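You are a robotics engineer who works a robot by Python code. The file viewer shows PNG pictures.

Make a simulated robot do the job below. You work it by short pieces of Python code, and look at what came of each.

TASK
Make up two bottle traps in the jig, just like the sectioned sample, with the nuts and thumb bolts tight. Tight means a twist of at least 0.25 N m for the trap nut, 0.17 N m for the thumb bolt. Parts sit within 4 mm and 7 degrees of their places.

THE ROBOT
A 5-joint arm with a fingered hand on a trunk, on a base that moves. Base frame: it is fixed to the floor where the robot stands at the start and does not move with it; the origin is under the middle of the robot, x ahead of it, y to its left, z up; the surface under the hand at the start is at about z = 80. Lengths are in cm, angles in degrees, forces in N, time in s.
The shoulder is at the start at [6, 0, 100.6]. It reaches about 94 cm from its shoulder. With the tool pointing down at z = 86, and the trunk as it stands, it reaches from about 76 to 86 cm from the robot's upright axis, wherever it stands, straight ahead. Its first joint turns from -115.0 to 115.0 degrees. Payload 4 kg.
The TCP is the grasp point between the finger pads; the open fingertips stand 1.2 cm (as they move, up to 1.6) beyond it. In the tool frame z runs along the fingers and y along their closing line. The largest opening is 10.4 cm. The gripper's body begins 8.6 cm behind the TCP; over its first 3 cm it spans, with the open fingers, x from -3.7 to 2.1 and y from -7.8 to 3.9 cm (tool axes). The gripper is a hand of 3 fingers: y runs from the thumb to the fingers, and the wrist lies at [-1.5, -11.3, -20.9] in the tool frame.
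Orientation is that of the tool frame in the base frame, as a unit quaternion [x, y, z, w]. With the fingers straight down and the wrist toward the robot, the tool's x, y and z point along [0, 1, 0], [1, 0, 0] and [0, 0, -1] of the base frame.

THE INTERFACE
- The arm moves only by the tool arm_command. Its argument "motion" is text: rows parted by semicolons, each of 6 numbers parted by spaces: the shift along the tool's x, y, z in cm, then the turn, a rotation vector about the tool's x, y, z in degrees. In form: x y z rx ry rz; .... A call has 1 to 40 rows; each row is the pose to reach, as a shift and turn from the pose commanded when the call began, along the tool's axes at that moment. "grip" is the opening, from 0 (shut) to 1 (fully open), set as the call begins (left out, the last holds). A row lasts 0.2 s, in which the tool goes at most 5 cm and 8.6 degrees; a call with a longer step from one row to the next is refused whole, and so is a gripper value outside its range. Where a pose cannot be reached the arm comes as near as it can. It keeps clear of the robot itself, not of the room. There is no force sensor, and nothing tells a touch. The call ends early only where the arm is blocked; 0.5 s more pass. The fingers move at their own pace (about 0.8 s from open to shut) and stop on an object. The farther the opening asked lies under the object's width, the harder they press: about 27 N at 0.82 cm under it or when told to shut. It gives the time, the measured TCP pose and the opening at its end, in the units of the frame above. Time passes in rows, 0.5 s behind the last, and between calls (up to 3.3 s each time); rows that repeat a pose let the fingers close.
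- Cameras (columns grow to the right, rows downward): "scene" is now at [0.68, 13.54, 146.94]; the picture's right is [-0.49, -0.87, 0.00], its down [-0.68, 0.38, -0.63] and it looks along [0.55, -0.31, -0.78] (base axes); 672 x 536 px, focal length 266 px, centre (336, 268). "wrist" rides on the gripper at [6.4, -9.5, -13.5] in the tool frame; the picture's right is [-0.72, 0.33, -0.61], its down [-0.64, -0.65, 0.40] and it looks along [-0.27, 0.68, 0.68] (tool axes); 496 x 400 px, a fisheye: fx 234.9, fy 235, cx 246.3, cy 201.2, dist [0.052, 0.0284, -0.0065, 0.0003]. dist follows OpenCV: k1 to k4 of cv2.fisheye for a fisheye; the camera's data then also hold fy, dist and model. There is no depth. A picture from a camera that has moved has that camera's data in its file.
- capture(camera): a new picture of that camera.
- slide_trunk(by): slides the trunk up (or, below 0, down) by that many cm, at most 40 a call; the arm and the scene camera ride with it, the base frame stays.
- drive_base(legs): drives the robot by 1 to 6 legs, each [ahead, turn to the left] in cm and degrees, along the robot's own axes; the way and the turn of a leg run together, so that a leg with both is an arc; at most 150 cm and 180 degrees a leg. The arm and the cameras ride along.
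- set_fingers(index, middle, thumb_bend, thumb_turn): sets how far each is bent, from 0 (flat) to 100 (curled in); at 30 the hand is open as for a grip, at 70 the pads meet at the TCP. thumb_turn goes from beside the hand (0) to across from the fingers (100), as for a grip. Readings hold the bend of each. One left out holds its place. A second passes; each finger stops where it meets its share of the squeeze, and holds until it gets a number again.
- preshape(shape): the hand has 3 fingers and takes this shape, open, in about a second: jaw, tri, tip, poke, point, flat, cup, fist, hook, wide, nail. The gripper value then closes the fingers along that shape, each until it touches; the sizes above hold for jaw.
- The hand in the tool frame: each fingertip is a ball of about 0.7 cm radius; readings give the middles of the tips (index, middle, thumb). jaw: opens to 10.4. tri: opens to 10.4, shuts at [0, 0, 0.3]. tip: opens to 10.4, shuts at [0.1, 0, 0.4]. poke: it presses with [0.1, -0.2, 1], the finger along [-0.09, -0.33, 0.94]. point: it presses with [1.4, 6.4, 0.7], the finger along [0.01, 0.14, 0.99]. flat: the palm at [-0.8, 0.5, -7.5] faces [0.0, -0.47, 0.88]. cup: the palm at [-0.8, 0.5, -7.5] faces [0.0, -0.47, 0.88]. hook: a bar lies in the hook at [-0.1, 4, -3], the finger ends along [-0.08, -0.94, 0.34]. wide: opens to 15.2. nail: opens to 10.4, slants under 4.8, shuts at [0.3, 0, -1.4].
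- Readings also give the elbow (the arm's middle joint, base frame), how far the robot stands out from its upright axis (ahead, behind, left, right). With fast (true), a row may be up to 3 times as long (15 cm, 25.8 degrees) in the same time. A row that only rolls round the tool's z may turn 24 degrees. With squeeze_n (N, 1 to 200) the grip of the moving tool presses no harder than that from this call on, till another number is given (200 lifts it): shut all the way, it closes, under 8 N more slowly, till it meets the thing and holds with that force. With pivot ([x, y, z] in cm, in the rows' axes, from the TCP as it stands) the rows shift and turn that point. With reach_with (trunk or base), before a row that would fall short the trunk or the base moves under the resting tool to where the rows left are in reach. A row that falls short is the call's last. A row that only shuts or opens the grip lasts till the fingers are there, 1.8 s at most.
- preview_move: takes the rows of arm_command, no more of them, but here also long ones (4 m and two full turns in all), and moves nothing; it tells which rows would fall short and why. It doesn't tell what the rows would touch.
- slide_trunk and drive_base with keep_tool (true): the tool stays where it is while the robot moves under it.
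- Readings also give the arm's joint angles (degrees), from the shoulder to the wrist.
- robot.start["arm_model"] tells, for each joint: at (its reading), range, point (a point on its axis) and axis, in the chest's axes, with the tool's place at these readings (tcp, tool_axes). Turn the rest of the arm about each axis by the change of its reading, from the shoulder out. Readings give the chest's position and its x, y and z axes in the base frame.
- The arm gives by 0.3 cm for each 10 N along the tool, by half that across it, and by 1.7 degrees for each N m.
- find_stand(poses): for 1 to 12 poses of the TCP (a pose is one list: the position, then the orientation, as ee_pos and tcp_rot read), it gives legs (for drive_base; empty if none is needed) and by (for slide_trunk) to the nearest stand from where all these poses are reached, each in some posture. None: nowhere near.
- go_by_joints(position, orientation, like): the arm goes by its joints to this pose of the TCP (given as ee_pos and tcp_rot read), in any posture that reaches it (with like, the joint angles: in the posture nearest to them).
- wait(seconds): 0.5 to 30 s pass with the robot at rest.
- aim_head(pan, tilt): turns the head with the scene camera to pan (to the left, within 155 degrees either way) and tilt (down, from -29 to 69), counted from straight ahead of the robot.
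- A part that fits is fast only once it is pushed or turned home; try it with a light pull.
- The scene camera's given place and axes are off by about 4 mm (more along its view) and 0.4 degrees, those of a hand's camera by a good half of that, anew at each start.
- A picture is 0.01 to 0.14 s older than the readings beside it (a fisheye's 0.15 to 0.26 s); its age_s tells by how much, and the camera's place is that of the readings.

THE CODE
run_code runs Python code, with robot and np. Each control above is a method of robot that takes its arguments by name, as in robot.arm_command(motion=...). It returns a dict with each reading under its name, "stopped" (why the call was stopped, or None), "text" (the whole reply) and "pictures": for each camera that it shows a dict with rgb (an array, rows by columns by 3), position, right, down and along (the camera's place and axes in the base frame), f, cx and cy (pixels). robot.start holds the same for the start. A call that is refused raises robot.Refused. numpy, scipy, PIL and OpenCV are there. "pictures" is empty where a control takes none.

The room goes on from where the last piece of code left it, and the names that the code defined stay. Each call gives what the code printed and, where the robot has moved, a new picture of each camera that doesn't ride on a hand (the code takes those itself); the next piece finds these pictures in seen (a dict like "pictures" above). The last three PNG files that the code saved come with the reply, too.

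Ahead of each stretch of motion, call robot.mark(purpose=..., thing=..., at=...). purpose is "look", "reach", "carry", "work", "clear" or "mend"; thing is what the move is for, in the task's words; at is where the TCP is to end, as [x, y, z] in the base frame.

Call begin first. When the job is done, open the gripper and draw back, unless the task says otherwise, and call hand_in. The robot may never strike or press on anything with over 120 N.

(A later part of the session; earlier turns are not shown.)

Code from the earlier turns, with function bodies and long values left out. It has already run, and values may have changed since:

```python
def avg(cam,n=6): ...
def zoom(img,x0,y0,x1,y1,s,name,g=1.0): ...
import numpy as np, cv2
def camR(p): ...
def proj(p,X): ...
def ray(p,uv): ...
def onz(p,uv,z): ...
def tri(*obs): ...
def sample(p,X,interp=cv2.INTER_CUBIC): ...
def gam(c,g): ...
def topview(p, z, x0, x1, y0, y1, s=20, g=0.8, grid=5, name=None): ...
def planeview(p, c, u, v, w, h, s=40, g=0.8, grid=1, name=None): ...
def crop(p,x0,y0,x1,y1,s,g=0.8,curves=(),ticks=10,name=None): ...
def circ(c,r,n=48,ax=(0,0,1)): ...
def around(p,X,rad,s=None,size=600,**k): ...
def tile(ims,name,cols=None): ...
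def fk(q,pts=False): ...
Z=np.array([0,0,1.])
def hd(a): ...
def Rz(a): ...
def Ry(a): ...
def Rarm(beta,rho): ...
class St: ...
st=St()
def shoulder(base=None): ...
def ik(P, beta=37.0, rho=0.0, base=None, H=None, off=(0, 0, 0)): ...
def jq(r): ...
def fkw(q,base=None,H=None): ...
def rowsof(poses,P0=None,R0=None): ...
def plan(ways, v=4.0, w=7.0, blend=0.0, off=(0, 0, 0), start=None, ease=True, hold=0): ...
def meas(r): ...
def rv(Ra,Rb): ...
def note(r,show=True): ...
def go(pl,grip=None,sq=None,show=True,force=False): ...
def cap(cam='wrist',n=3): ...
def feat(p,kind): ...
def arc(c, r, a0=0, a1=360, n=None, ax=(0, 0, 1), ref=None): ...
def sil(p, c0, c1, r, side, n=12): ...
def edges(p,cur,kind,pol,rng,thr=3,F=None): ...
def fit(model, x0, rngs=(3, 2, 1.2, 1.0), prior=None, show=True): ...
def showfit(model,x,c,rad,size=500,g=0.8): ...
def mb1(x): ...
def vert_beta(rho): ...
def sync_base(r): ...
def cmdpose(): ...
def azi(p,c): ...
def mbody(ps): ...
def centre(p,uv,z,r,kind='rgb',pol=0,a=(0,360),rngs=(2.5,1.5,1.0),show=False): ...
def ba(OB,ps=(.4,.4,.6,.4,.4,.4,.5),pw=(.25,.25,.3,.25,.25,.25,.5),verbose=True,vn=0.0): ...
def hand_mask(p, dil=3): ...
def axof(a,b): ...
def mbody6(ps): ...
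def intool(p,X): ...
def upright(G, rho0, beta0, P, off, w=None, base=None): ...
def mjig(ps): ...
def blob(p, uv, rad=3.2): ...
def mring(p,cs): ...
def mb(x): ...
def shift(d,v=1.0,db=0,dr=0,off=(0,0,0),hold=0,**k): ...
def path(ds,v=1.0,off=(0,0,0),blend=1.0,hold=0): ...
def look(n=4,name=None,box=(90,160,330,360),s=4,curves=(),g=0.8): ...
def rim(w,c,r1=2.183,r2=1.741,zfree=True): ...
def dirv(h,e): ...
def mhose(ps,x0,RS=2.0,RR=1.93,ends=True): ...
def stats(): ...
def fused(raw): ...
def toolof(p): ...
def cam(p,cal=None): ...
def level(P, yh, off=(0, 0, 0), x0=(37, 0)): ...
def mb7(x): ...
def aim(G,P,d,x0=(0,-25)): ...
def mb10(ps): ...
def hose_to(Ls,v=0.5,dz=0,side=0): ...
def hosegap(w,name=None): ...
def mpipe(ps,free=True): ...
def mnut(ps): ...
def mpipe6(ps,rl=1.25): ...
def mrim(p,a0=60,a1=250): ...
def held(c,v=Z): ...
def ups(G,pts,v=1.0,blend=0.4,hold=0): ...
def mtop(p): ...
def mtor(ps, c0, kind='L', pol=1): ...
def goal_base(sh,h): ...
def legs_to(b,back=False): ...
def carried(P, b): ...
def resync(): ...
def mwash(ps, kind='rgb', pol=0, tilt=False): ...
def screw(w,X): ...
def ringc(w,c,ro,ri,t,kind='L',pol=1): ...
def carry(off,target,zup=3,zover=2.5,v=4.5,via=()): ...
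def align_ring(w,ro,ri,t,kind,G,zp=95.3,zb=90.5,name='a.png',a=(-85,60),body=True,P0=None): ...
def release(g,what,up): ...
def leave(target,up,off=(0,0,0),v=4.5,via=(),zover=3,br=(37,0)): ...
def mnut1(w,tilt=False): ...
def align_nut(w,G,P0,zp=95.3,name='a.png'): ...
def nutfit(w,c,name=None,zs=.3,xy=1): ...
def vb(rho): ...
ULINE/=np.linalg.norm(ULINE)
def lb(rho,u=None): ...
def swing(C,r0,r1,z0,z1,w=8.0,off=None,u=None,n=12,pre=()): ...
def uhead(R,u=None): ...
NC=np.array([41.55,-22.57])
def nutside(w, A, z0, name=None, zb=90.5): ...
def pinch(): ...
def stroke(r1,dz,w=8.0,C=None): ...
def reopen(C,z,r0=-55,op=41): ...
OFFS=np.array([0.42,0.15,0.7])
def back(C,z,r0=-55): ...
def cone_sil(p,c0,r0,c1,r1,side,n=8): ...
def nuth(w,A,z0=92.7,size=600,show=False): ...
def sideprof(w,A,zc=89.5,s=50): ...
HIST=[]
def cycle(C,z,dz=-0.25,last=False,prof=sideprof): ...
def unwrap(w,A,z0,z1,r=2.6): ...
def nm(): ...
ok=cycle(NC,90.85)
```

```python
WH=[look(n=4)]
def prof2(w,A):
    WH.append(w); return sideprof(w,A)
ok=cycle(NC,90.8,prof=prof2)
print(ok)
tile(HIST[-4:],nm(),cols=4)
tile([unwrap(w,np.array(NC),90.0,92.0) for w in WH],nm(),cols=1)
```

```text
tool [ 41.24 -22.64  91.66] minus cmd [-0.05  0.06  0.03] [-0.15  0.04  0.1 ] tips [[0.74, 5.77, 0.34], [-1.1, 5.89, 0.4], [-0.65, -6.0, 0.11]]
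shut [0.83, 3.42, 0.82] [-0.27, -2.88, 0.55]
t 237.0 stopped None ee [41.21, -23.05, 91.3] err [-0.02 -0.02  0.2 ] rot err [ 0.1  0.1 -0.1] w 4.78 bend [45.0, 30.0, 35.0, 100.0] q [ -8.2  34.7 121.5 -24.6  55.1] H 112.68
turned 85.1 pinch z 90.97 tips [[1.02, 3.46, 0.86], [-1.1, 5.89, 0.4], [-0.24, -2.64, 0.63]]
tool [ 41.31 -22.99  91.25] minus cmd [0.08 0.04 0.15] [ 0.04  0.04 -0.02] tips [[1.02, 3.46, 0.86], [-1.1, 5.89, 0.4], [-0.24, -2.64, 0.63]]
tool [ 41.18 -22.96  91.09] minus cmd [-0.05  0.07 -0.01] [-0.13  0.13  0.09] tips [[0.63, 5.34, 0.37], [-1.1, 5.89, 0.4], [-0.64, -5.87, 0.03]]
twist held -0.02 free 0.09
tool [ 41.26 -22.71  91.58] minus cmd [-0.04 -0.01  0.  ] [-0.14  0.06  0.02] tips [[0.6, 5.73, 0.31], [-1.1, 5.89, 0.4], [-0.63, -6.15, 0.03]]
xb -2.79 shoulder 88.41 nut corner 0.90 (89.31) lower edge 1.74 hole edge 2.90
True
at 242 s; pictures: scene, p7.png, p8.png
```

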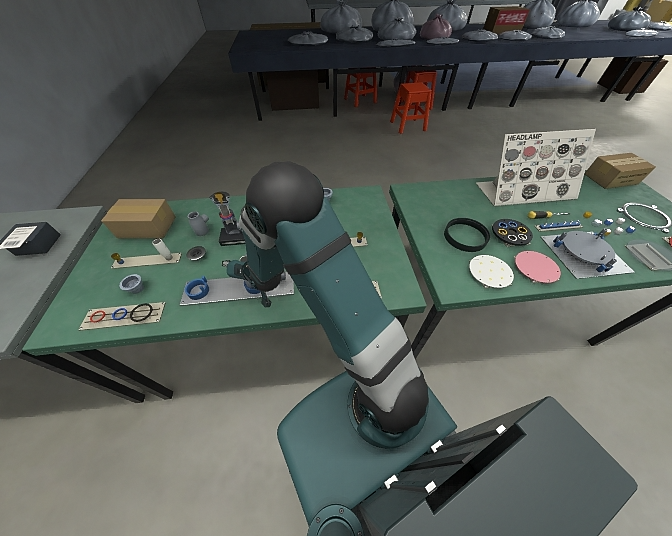

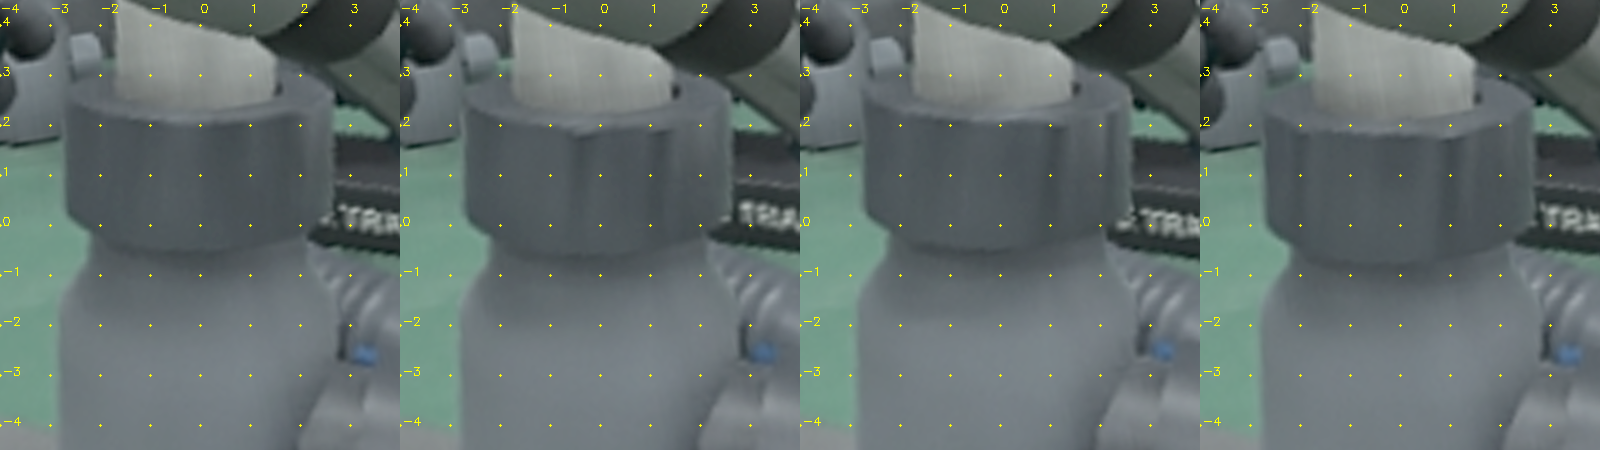

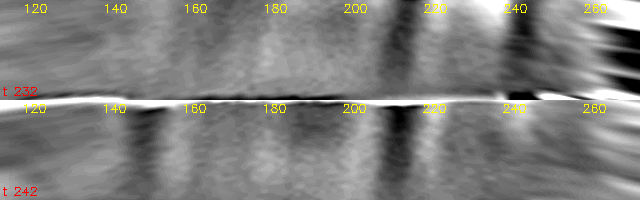

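```python
ok=cycle(NC,90.75,prof=prof2)
print(ok)
tile(HIST[-4:],nm(),cols=4)
tile([unwrap(w,np.array(NC),90.0,92.0) for w in WH],nm(),cols=1)
```

```text
shut [0.81, 3.47, 0.68] [-0.29, -2.65, 0.61]
t 247.3 stopped None ee [41.14, -22.87, 91.16] err [-0.01 -0.06  0.05] rot err [-0.1 -0.   0.2] w 4.77 bend [46.0, 30.0, 35.0, 100.0] q [ -8.5  34.7 121.  -23.1  55. ] H 112.68
turned 86.0 pinch z 90.97 tips [[0.91, 3.45, 0.7], [-1.1, 5.89, 0.4], [-0.42, -2.6, 0.66]]
tool [ 41.09 -22.79  91.16] minus cmd [-0.06  0.02  0.05] [-0.05  0.09  0.14] tips [[0.91, 3.45, 0.7], [-1.1, 5.89, 0.4], [-0.42, -2.6, 0.66]]
tool [ 41.22 -22.76  91.04] minus cmd [ 0.07  0.05 -0.06] [-0.1   0.09  0.09] tips [[0.61, 5.28, 0.46], [-1.1, 5.89, 0.4], [-0.64, -5.79, 0.1]]
twist held 0.14 free 0.09
tool [ 41.31 -22.65  91.51] minus cmd [ 0.02  0.05 -0.02] [-0.19  0.05  0.09] tips [[0.55, 5.96, 0.29], [-1.1, 5.89, 0.4], [-0.74, -5.97, 0.12]]
numpy/_core/fromnumeric.py:3860: RuntimeWarning: Mean of empty slice.
  return _methods._mean(a, axis=axis, dtype=dtype,
numpy/_core/_methods.py:144: RuntimeWarning: invalid value encountered in scalar divide
  ret = ret.dtype.type(ret / rcount)
xb -2.78 shoulder nan nut corner nan (nan) lower edge nan hole edge nan
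True
at 252 s; pictures: scene, p9.png, p10.png
```

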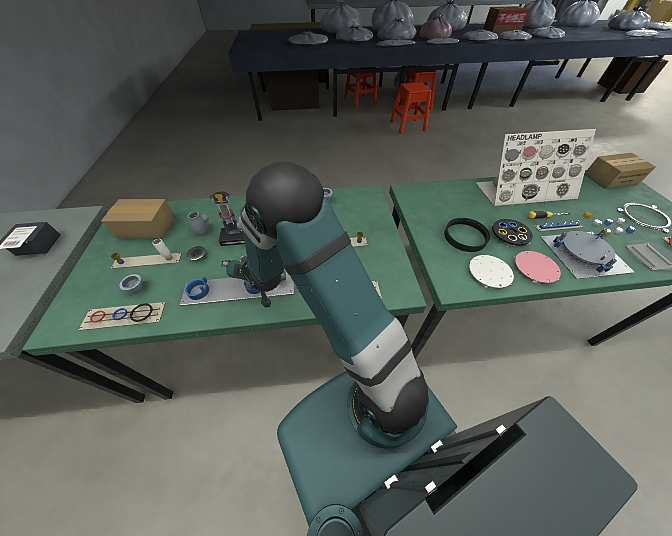

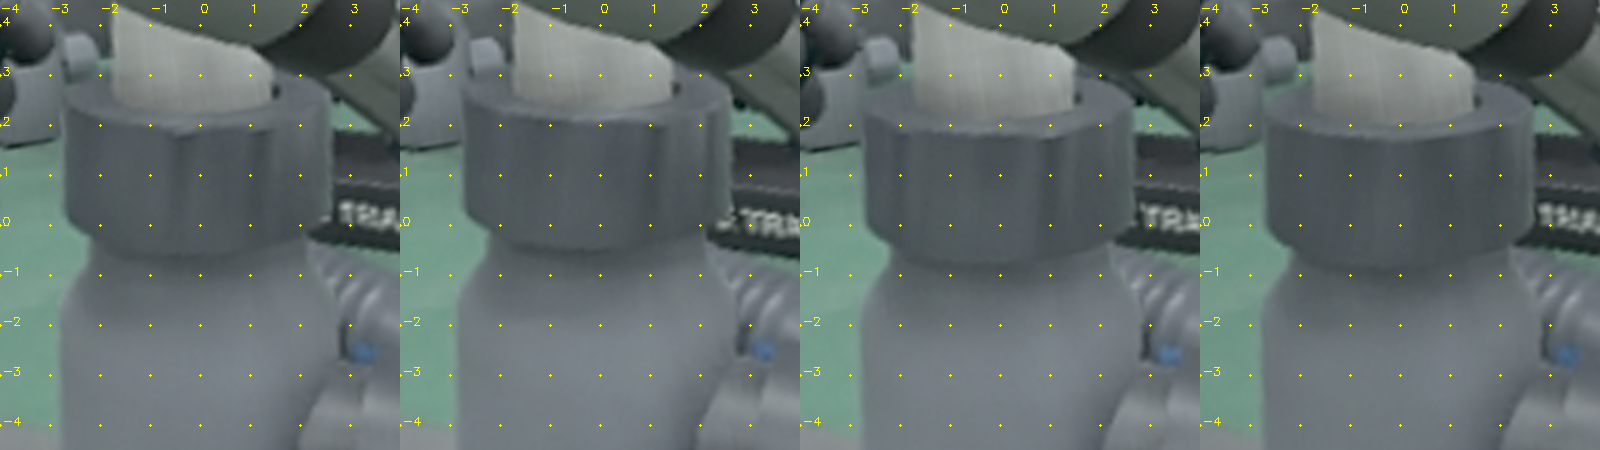

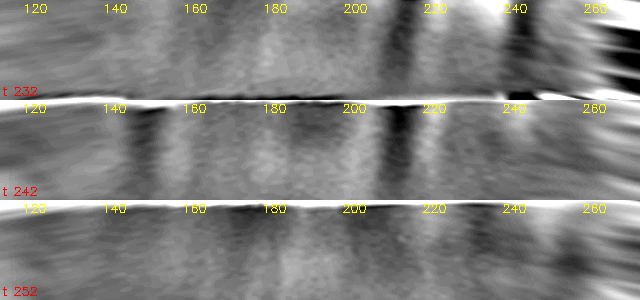

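```python
def colprof(im):
    im=im.astype(float); L=cv2.GaussianBlur(im.mean(2),(0,0),1.5)
    ng=cv2.GaussianBlur((im[...,0]+im[...,2])/2-im[...,1],(0,0),1.5)
    s=50; zz=89.5+4.5-(np.arange(9*s)+.5)/s
    # hole edge: pipe (bright) -> nut (dark), middle columns
    mid=L[:,160:210].mean(1); gm=np.gradient(mid); sel=(zz>91)&(zz<93.4); zt=zz[sel][np.argmin(gm[sel])]
    # reference: blue peg centroid
    b=(im[...,2]-im[...,0]); b=np.clip(b-35,0,None); b[:300]=0; b[:,:320]=0; b[400:]=0
    zp=(b.sum(1)*zz).sum()/b.sum(); xp=(b.sum(0)*np.arange(400)).sum()/b.sum()/50-4
    return zt,zp,zt-zp,xp
for h in HIST: print(np.round(colprof(h),2))
w=WH[-1]
x=nutfit(w,[NC[0],NC[1],92.05],name=nm()); print(x)
```

```text
[91.69 86.95  4.74  3.45]
[91.83 86.93  4.9   3.32]
[91.71 86.99  4.72  3.22]
[91.81 86.98  4.83  3.29]
[91.59 86.92  4.67  3.37]
[91.57 86.89  4.68  3.31]
[91.37 86.94  4.43  3.28]
[91.59 86.99  4.6   3.26]
[91.31 86.89  4.42  3.37]
[91.21 86.88  4.33  3.33]
fit [ 41.928 -22.349  91.888   0.563  -1.789] sd [0.097 0.037 0.041 0.244 0.504] n 67 med 0.18 per curve [(17, 21), (17, 18), (12, 23), (12, 12), (4, 7)]
[ 41.928 -22.349  91.888   0.563  -1.789]
at 252 s; pictures: p11.png
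```

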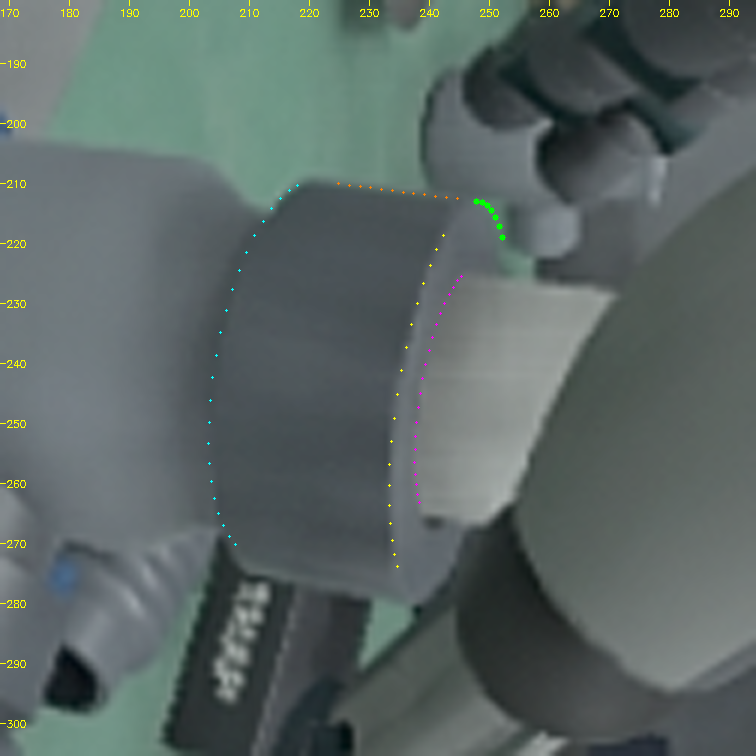

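```python
def prof3(w,A):
    WH.append(w); zc=89.5
    d=np.r_[A,zc]-w['position']; d[2]=0; d/=np.linalg.norm(d); u=np.cross(d,Z)
    im=planeview(w,[A[0],A[1],zc],u,Z,8,9,s=50,g=0.7)
    print('prof',np.round(colprof(im),2)); return im
ok=cycle(NC,90.75,prof=prof3)
print(ok)
tile(HIST[-4:],nm(),cols=4)
tile([unwrap(w,np.array(NC),89.8,91.6) for w in WH],nm(),cols=1)
```

```text
shut [0.8, 3.5, 0.82] [-0.33, -2.91, 0.59]
t 257.3 stopped None ee [41.34, -22.83, 91.15] err [0.07 0.16 0.08] rot err [-0.1 -0.   0.2] w 4.83 bend [45.0, 30.0, 32.0, 100.0] q [ -8.4  34.9 121.1 -24.3  55. ] H 112.68
turned 85.3 pinch z 90.89 tips [[0.8, 3.5, 0.82], [-1.1, 5.89, 0.4], [-0.37, -2.6, 0.7]]
tool [ 41.34 -22.78  91.17] minus cmd [0.07 0.21 0.1 ] [-0.   -0.09  0.22] tips [[0.8, 3.5, 0.82], [-1.1, 5.89, 0.4], [-0.37, -2.6, 0.7]]
tool [ 41.21 -22.95  90.99] minus cmd [-0.06  0.05 -0.08] [-0.05 -0.    0.05] tips [[0.62, 5.23, 0.45], [-1.1, 5.89, 0.4], [-0.69, -5.89, 0.06]]
twist held 0.22 free 0.05
tool [ 41.35 -22.66  91.48] minus cmd [ 0.06  0.04 -0.05] [-0.12 -0.01  0.03] tips [[0.56, 5.87, 0.33], [-1.1, 5.89, 0.4], [-0.68, -6.0, 0.13]]
prof [91.29 86.88  4.41  3.32]
True
at 262 s; pictures: scene, p12.png, p13.png
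```

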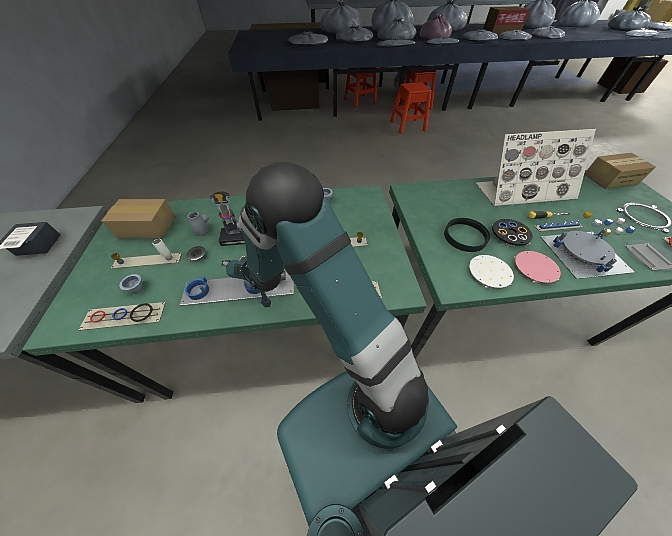

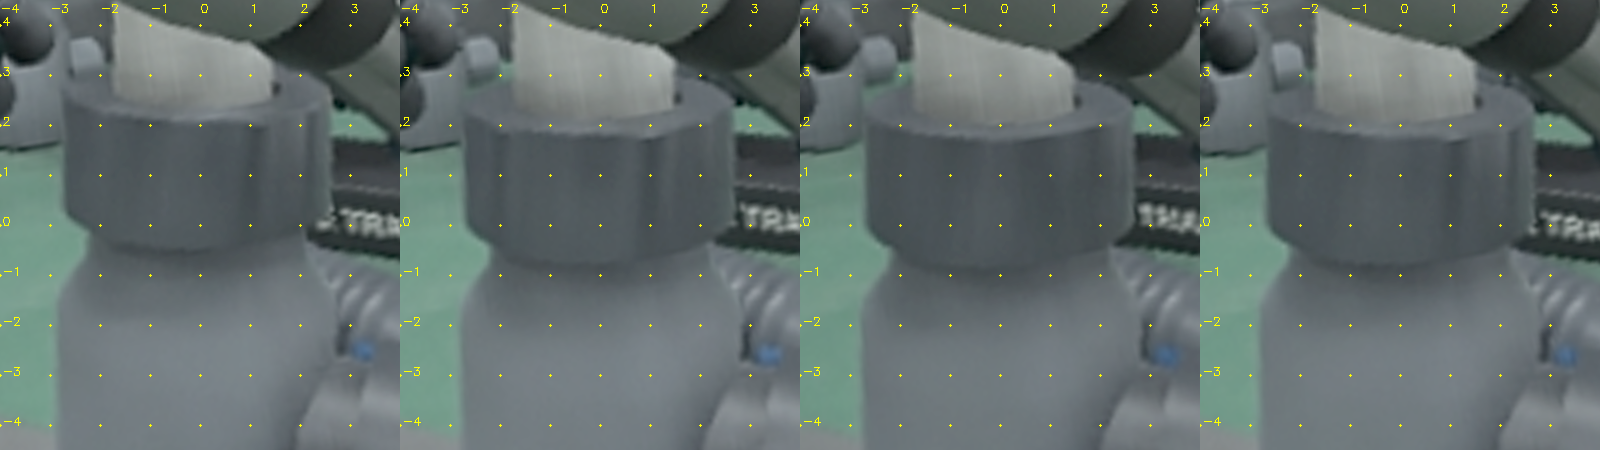

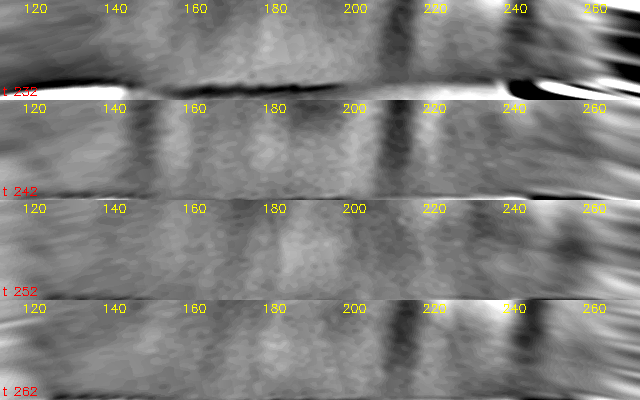

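```python
ok=cycle(NC,90.75,dz=-0.15,prof=prof3)
print(ok)
tile(HIST[-4:],nm(),cols=4)
tile([unwrap(w,np.array(NC),89.8,91.6) for w in WH],nm(),cols=1)
```

```text
shut [0.93, 3.66, 0.72] [-0.29, -2.84, 0.63]
t 267.7 stopped None ee [41.34, -22.47, 91.2] err [0.23 0.39 0.12] rot err [ 0.1 -0.2  0.2] w 4.49 bend [45.0, 30.0, 32.0, 100.0] q [ -8.7  34.8 120.7 -23.   55.1] H 112.68
turned 85.9 pinch z 90.86 tips [[1.09, 3.61, 0.74], [-1.1, 5.89, 0.4], [-0.17, -2.17, 0.67]]
tool [ 41.25 -22.43  91.24] minus cmd [0.14 0.42 0.15] [ 0.1  -0.17  0.3 ] tips [[1.09, 3.61, 0.74], [-1.1, 5.89, 0.4], [-0.17, -2.17, 0.67]]
tool [ 41.04 -22.73  91.07] minus cmd [-0.07  0.13 -0.01] [0.05 0.07 0.05] tips [[1.11, 4.13, 0.65], [-1.1, 5.89, 0.4], [-0.2, -3.53, 0.6]]
twist held 0.30 free 0.05
NOT OPEN [[1.11, 4.13, 0.65], [-1.1, 5.89, 0.4], [-0.2, -3.53, 0.6]]
False
at 269 s; pictures: scene, p14.png, p15.png
```

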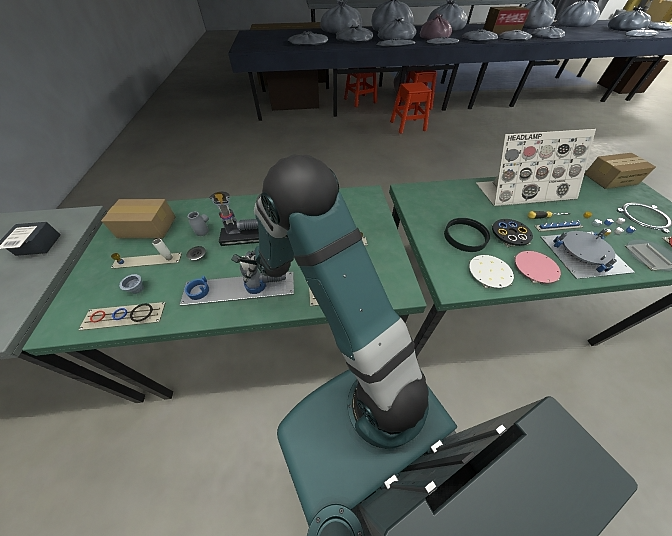

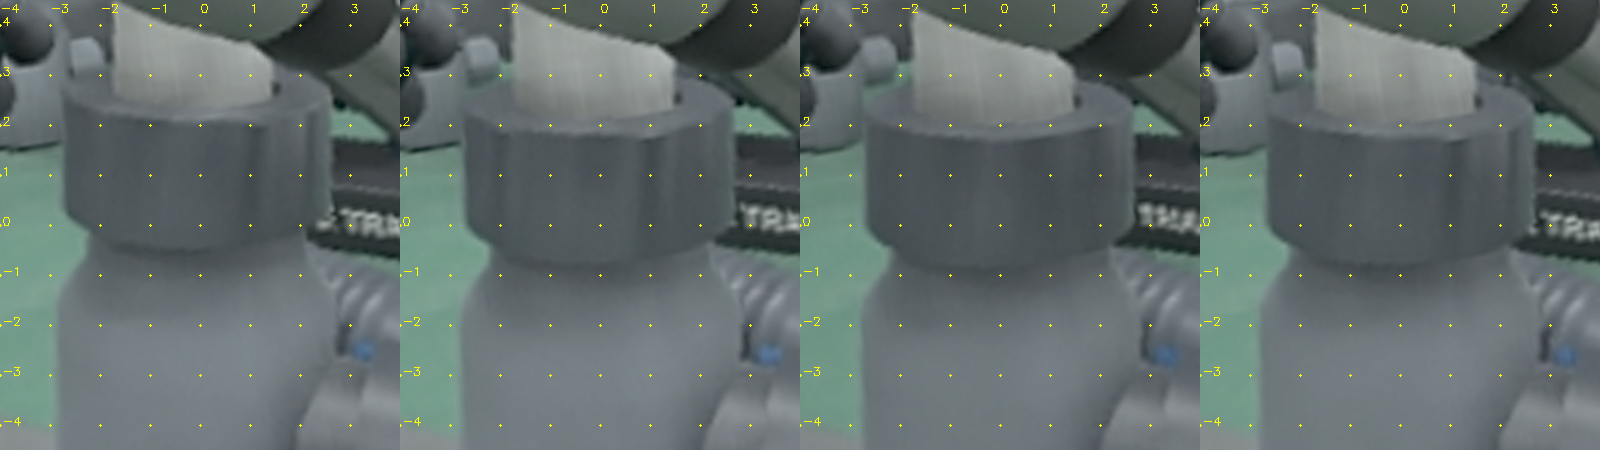

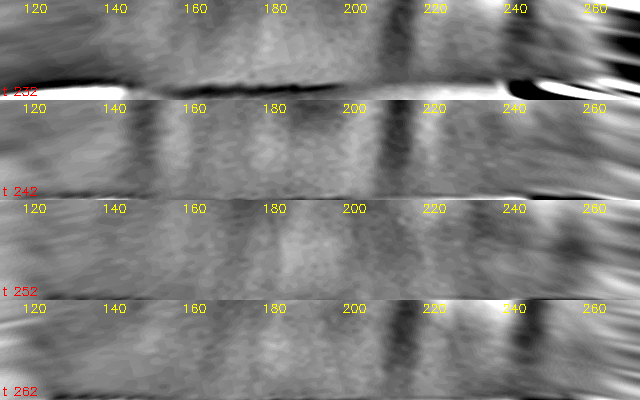

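```python
r=robot.capture(camera='wrist'); print(r['text'][:900])
w=look(n=4,name=nm(),box=(90,100,400,380),s=3)
```

```text
taken
tool [ 41.04 -22.73  91.07] minus cmd [-0.07  0.13 -0.01] [0.05 0.07 0.05] tips [[1.11, 4.13, 0.65], [-1.1, 5.89, 0.4], [-0.2, -3.53, 0.6]]
at 269 s; pictures: p16.png
```

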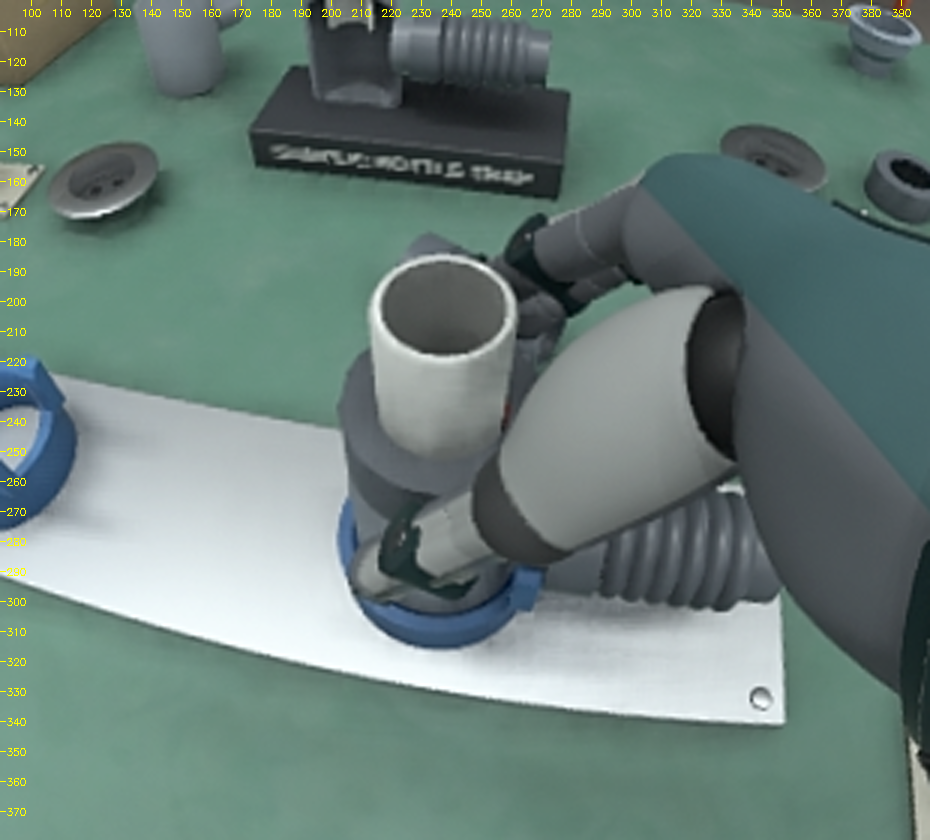

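```python
k=ik(st.P,st.beta,st.rho); print(k['q'].round(2), st.beta, st.rho)
print('held q [-8.7 34.8 120.7 -23. 55.1]; free',st.r['joint angles'])
print(rv(st.R,Rz(1)@st.R))
print('tool axes',st.R.round(2))
xp=fit(mtop(w),[41.6,-22.55,95.3],prior=[1,1,.3]); print(xp)
def mn(x):
    c=np.array(x[:3]); az=azi(w,c)
    return [(w,arc(c,2.603,az+50,az+110),'rgb',0),(w,arc(c,2.603,az+130,az+220),'L',-1),(w,arc(c,1.67,az+110,az+240),'rgb',0)]
xn=fit(mn,[41.6,-22.55,92.0],prior=[1,1,.2]); print(xn)
around(w,[41.6,-22.55,92],6,size=900,name=nm(),curves=[k[1][0] for k in mn(xn)+mtop(w)(xp)],g=0.7)
print(robot.start['text'][:3000])
```

```text
[ -8.35  34.73 121.1  -23.17  55.  ] 47.33731332751099 55.0
held q [-8.7 34.8 120.7 -23. 55.1]; free [-8.5, 34.7, 0.0, 121.1, 0.0, -23.1, 55.1]
[-0.  0.  1.]
tool axes [[ 0.29  0.95  0.14]
 [ 0.74 -0.32  0.59]
 [ 0.6  -0.07 -0.8 ]]
fit [ 41.895 -22.695  95.368] sd [0.013 0.002 0.014] n 89 med 0.1 per curve [(60, 60), (26, 26)]
[ 41.895 -22.695  95.368]
fit [ 41.527 -22.718  92.232] sd [0.047 0.015 0.086] n 38 med 0.15 per curve [(9, 10), (8, 15), (18, 21)]
[ 41.527 -22.718  92.232]
t: 0.0
ee_pos: [38.91, -20.11, 101.97]
tcp_rot: [0.883, 0.469, 0.004, -0.002]
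gripper_width: 10.38
shape: jaw
bend: [30.0, 30.0, 30.0, 97.0]
fingertips: [[0.55, 5.84, 0.26], [-1.11, 5.93, 0.38], [0.01, -5.89, 0.16]]
joint angles: [33.6, -17.6, 0.0, 132.1, 0.0, 28.6, 0.6]
elbow: [0.13, 3.9, 133.92]
trunk travel left (down, up): [-51.9, 47.1]
robot x, y, heading: [0.08, -0.02, 0.2]
stands out: [45.2, 28.6, 32.6, 32.6]
chest position: [0.01, 0.12, 100.66]
chest axes: [[1.0, 0.0, 0.0], [0.0, 1.0, -0.0001], [0.0, 0.0001, 1.0]]
head pan, tilt: [-29.3, 51.2]
at 269 s; pictures: p17.png
```

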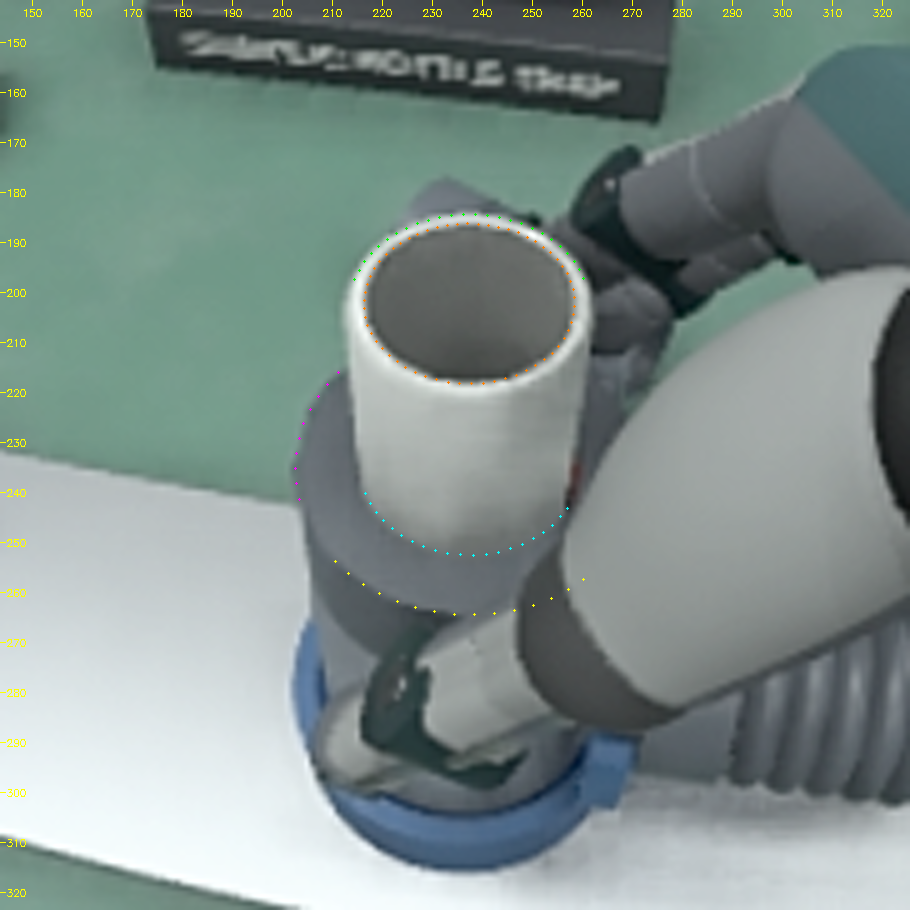

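```python
robot.mark(purpose='work',thing='trap nut (right trap)',at=[41.3,-22.6,91.6])
NC=(41.62,-22.62)
c=st.P+st.R@OFFS
go(swing(NC,st.rho,-30,c[2],90.85,w=8.4),sq=18)
w2=look(n=4,name=nm(),box=(110,130,340,340),s=4)
print(st.r['joint angles'], ik(st.P,st.beta,st.rho)['q'].round(2))
```

```text
t 272.3 stopped None ee [41.65, -22.9, 91.69] err [ 0.04 -0.04  0.05] rot err [-0.2  0.   0.2] w 10.47 bend [30.0, 30.0, 28.0, 100.0] q [-12.4  33.1 114.3 -11.8 -30.3] H 112.68
tool [ 41.59 -22.86  91.62] minus cmd [-0.03  0.   -0.03] [-0.19 -0.1   0.21] tips [[0.72, 5.95, 0.25], [-1.1, 5.89, 0.4], [-0.48, -6.02, 0.17]]
[-12.4, 33.1, 0.0, 114.3, 0.0, -11.8, -30.3] [-12.36  33.23 114.16 -11.62 -30.  ]
at 272 s; pictures: scene, p18.png
```

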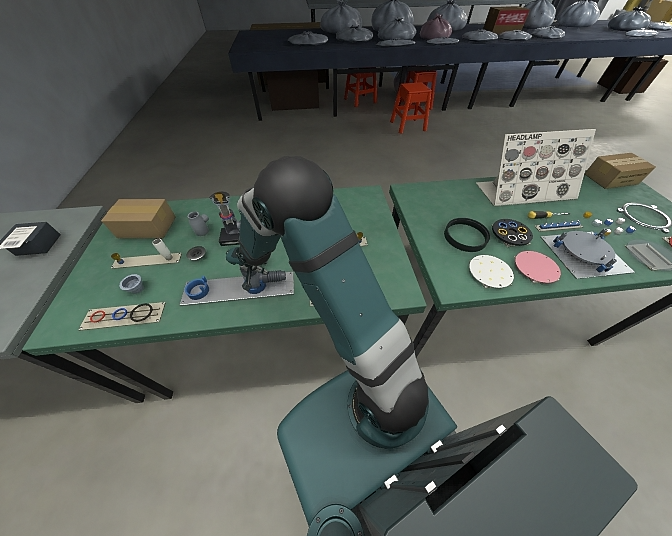

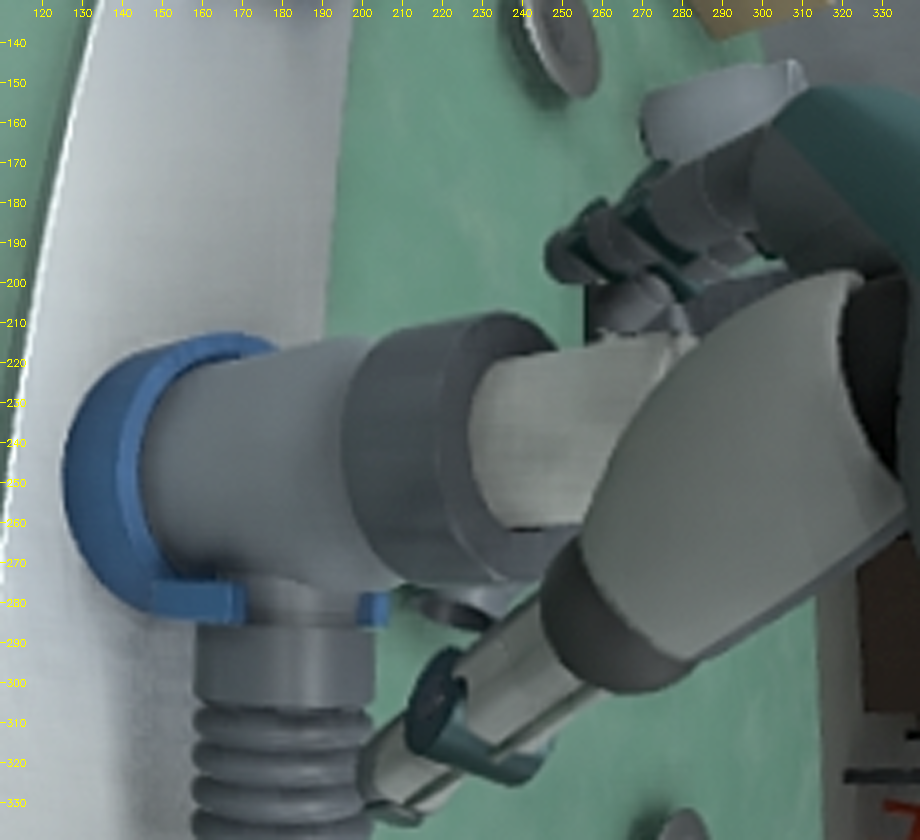

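```python
x=nutfit(w2,[NC[0],NC[1],92.05],name=nm()); print(x, intool(w2,x[:3]-Z*1.2))
def mj(x):
    c=np.array(x[:3]); o=[]
    for p,cc in ((w2,c),):
        az=azi(p,cc)
        o+=[(p,arc(cc,1.67,az+110,az+240),'L',-1),(p,arc(cc,2.603,az+130,az+240),'L',-1),(p,arc(cc-Z*2.33,2.603,az+110,az+250),'L',1),(p,sil(p,cc-Z*.3,cc-Z*2,2.603,1),'rgb',0),(p,sil(p,cc-Z*.3,cc-Z*2,2.603,-1),'rgb',0),(p,arc(cc,2.603,az+60,az+105),'rgb',0)]
    return o
x2=fit(mj,x[:3],prior=[1,1,.3]); print(x2,intool(w2,x2-Z*1.2))
```

```text
fit [ 41.413 -22.49   92.069   0.899  -2.793] sd [0.067 0.012 0.065 0.332 0.574] n 78 med 0.19 per curve [(21, 21), (11, 18), (23, 23), (12, 12), (6, 7)]
[ 41.413 -22.49   92.069   0.899  -2.793] [0.613 0.136 0.577]
fit [ 41.569 -22.463  91.905] sd [0.034 0.008 0.029] n 75 med 0.21 per curve [(21, 21), (1, 18), (23, 23), (12, 12), (8, 12), (7, 7)]
[ 41.569 -22.463  91.905] [0.576 0.248 0.773]
at 272 s; pictures: p19.png
```

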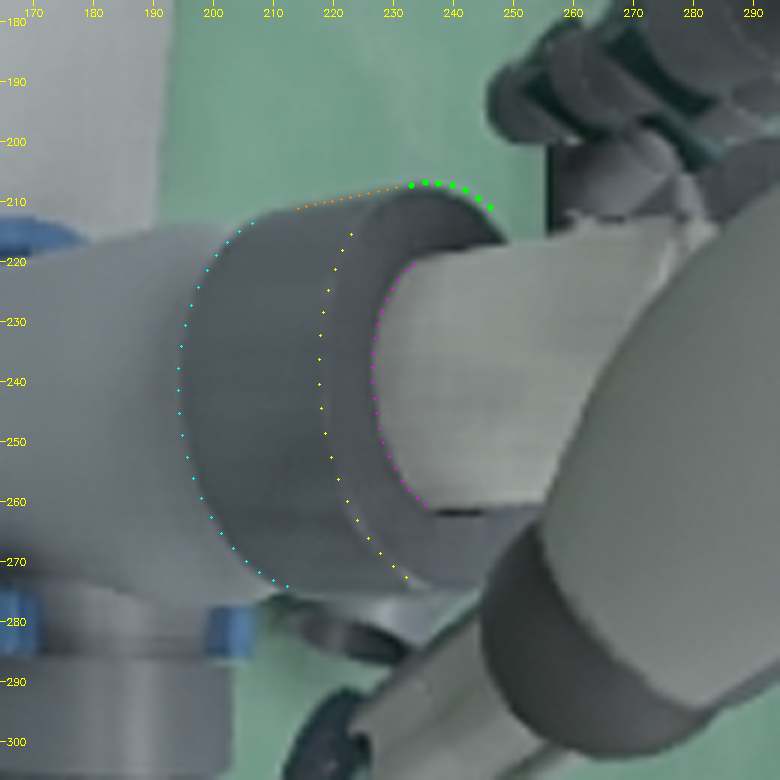

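```python
OFFS=np.array([0.30,0.22,0.7]); NC=(41.55,-22.48)
go(plan([(NC[0],NC[1],90.9,st.beta,st.rho)],off=OFFS,v=1),show=False)
r=robot.set_fingers(index=70,thumb_bend=70); note(r,False); print('shut',r['fingertips'])
def lag(tag=''):
    q=np.array(jq(st.r)) if False else np.array(st.r['joint angles'])[[0,1,3,5,6]]
    k=ik(st.P,st.beta,st.rho); print(tag,'dq',(q-k['q']).round(2),'dP',(np.array(st.r['ee_pos'])-st.P).round(2),'tips',st.r['fingertips'][0],st.r['fingertips'][2],'w',st.r['gripper_width'])
lag('shut')
def turn(r1,dz=0,w=5.0,C=None):
    off,u=pinch(); u=u*0.5+ULINE*0.5; u/=np.linalg.norm(u); c=st.P+st.R@off
    go(swing(c[:2] if C is None else C,st.rho,r1,c[2],c[2]+dz,off=off,u=u,w=w,n=6),show=False); lag('rho %.0f'%r1)
if abs(pinch()[0][1]-OFFS[1])<0.35:
    turn(-10)
    w3=look(n=3,name=nm(),box=(110,130,340,340),s=4)
```

```text
shut [[0.82, 3.53, 0.77], [-1.1, 5.89, 0.4], [-0.06, -2.56, 0.6]]
shut dq [-0.01 -0.    0.22 -0.07 -0.1 ] dP [-0.18 -0.17  0.03] tips [0.82, 3.53, 0.77] [-0.06, -2.56, 0.6] w 4.7
rho -10 dq [-0.18 -0.03  0.06  0.03 -0.4 ] dP [-0.11  0.04 -0.09] tips [0.99, 3.52, 0.79] [-0.72, -2.35, 0.54] w 4.67
tool [ 41.31 -22.69  91.54] minus cmd [-0.09  0.07 -0.06] [-0.31 -0.02  0.49] tips [[0.99, 3.52, 0.79], [-1.1, 5.89, 0.4], [-0.72, -2.35, 0.54]]
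at 276 s; pictures: scene, p20.png
```

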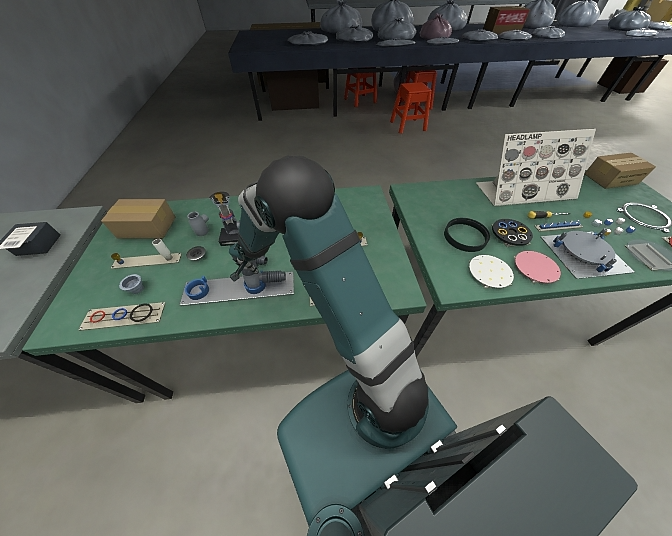

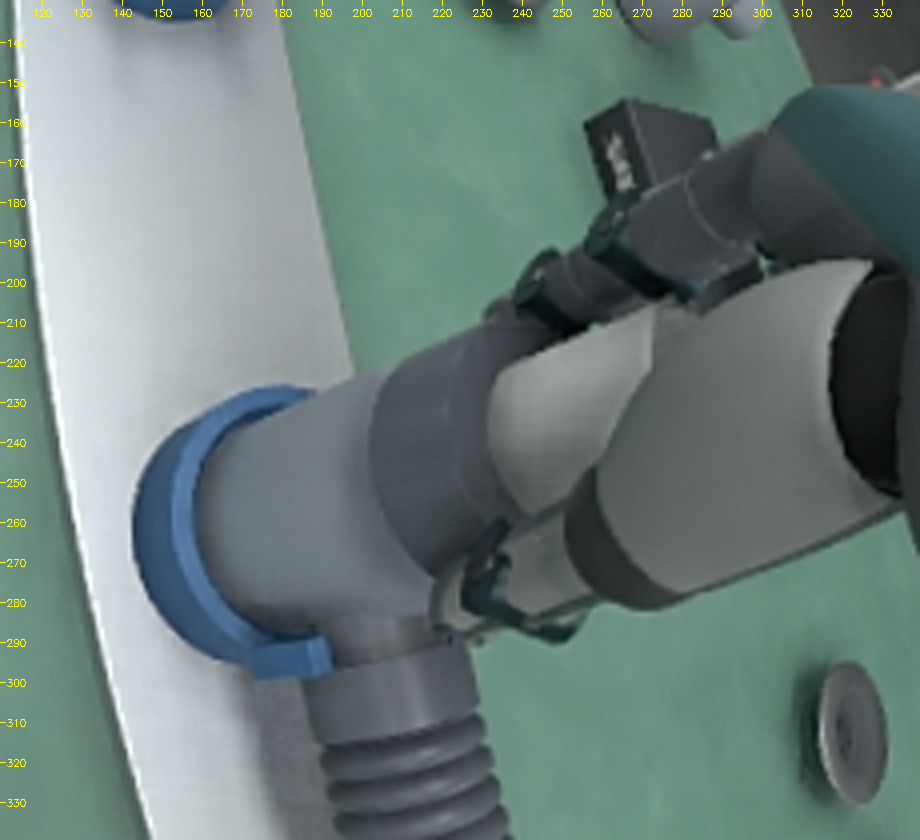

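```python
turn(5)
w4=look(n=3,name=nm(),box=(110,130,340,340),s=4)
```

```text
rho 5 dq [-0.19  0.05 -0.23  0.48 -0.6 ] dP [-0.1   0.07 -0.08] tips [0.99, 3.52, 0.79] [-0.91, -2.26, 0.62] w 4.65
tool [ 41.29 -22.62  91.55] minus cmd [-0.08  0.12 -0.04] [-0.47  0.15  0.64] tips [[0.99, 3.52, 0.79], [-1.1, 5.89, 0.4], [-0.91, -2.26, 0.62]]
at 277 s; pictures: scene, p21.png
```

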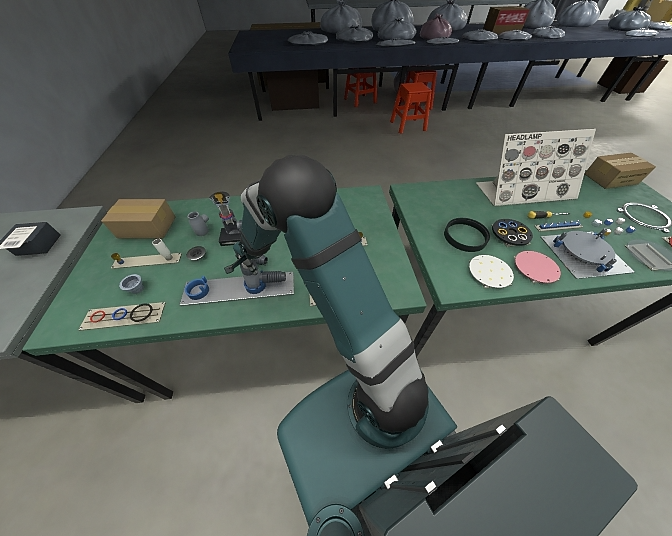

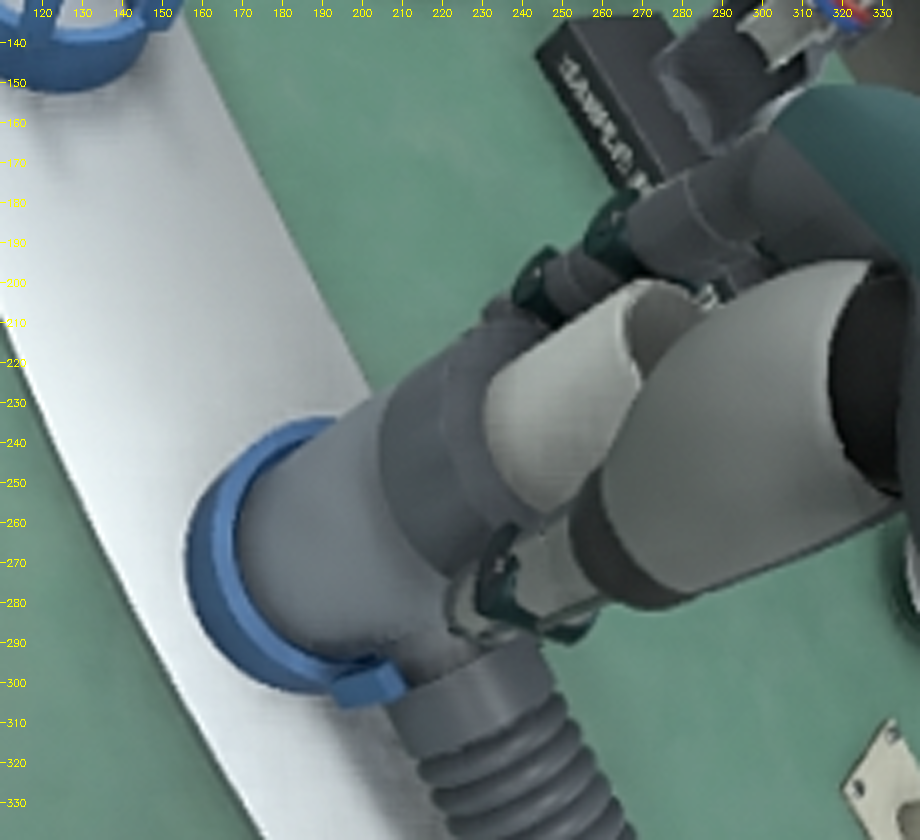

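```python
turn(20)
w5=look(n=3,name=nm(),box=(110,130,340,340),s=4)
```

```text
rho 20 dq [-0.28  0.05 -0.12  0.14 -0.4 ] dP [-0.14  0.12 -0.01] tips [1.04, 3.4, 0.8] [-0.4, -2.16, 0.61] w 4.37
tool [ 41.27 -22.53  91.57] minus cmd [-0.09  0.18 -0.03] [-0.31  0.02  0.59] tips [[1.04, 3.4, 0.8], [-1.1, 5.89, 0.4], [-0.4, -2.16, 0.61]]
at 279 s; pictures: scene, p22.png
```

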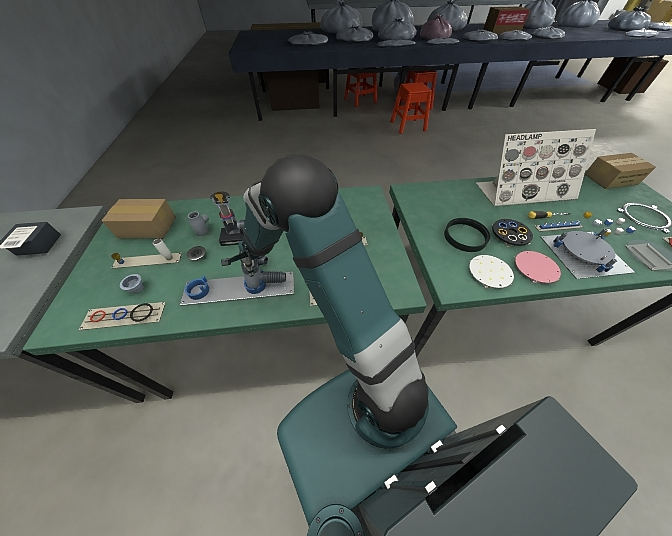

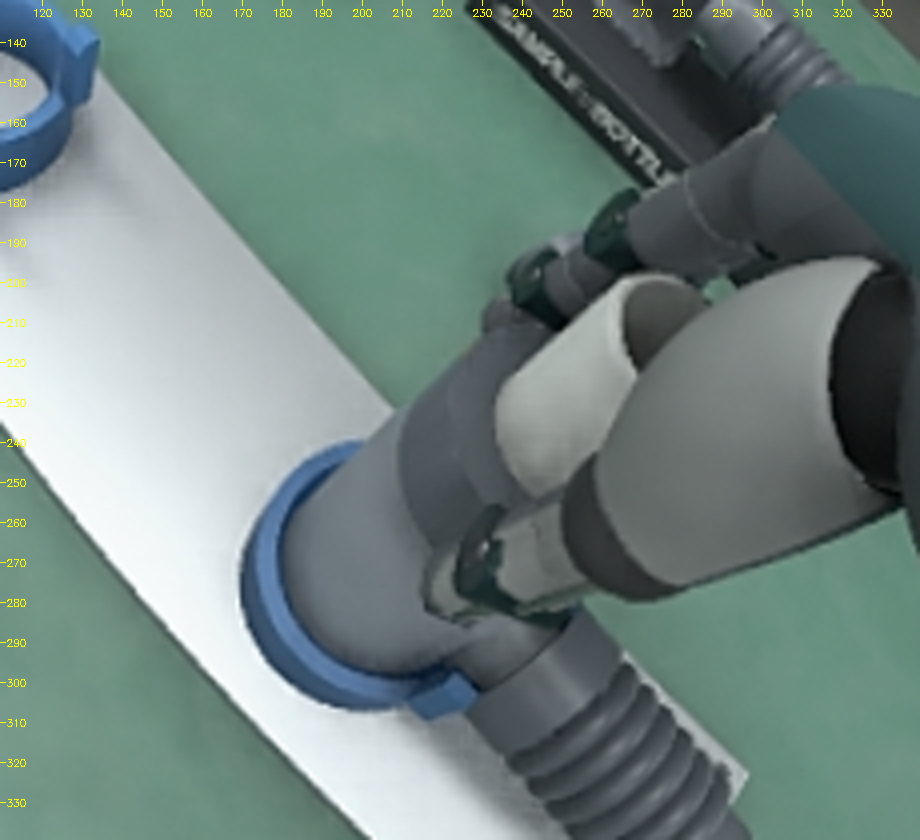

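```python
r=robot.preshape(shape='jaw'); note(r,False); lag('open')
UY=np.array([0,1.,0]); OFFN3=np.array([-0.2,-0.1,0.45])
c=st.P+st.R@OFFN3
go(swing(NC,st.rho,-18,c[2],90.85,off=OFFN3,u=UY,w=7,n=6),sq=35,show=False); lag('back')
w6=look(n=3)
x=nutfit(w6,[NC[0],NC[1],92.0],name=nm()); print(x, intool(w6,x[:3]-Z*1.15))
```

```text
open dq [-0.08  0.15 -0.12 -0.06 -0.2 ] dP [-0.07 -0.05 -0.08] tips [0.85, 5.0, 0.52] [-0.09, -4.84, 0.4] w 9.52
back dq [-0.08  0.11 -0.13  0.11 -0.2 ] dP [-0.12  0.07  0.01] tips [0.66, 5.73, 0.27] [-0.03, -5.84, 0.01] w 9.63
tool [ 41.41 -22.14  91.25] minus cmd [-0.03  0.06 -0.  ] [-0.11  0.08  0.23] tips [[0.66, 5.73, 0.27], [-1.1, 5.89, 0.4], [-0.03, -5.84, 0.01]]
fit [ 41.9   -22.574  92.006   2.951 -10.947] sd [0.16  0.025 0.191 1.004 0.846] n 25 med 0.2 per curve [(3, 21), (1, 18), (9, 23), (6, 12), (1, 7)]
[ 41.9   -22.574  92.006   2.951 -10.947] [-0.561  0.083  0.51 ]
at 284 s; pictures: scene, p23.png
```

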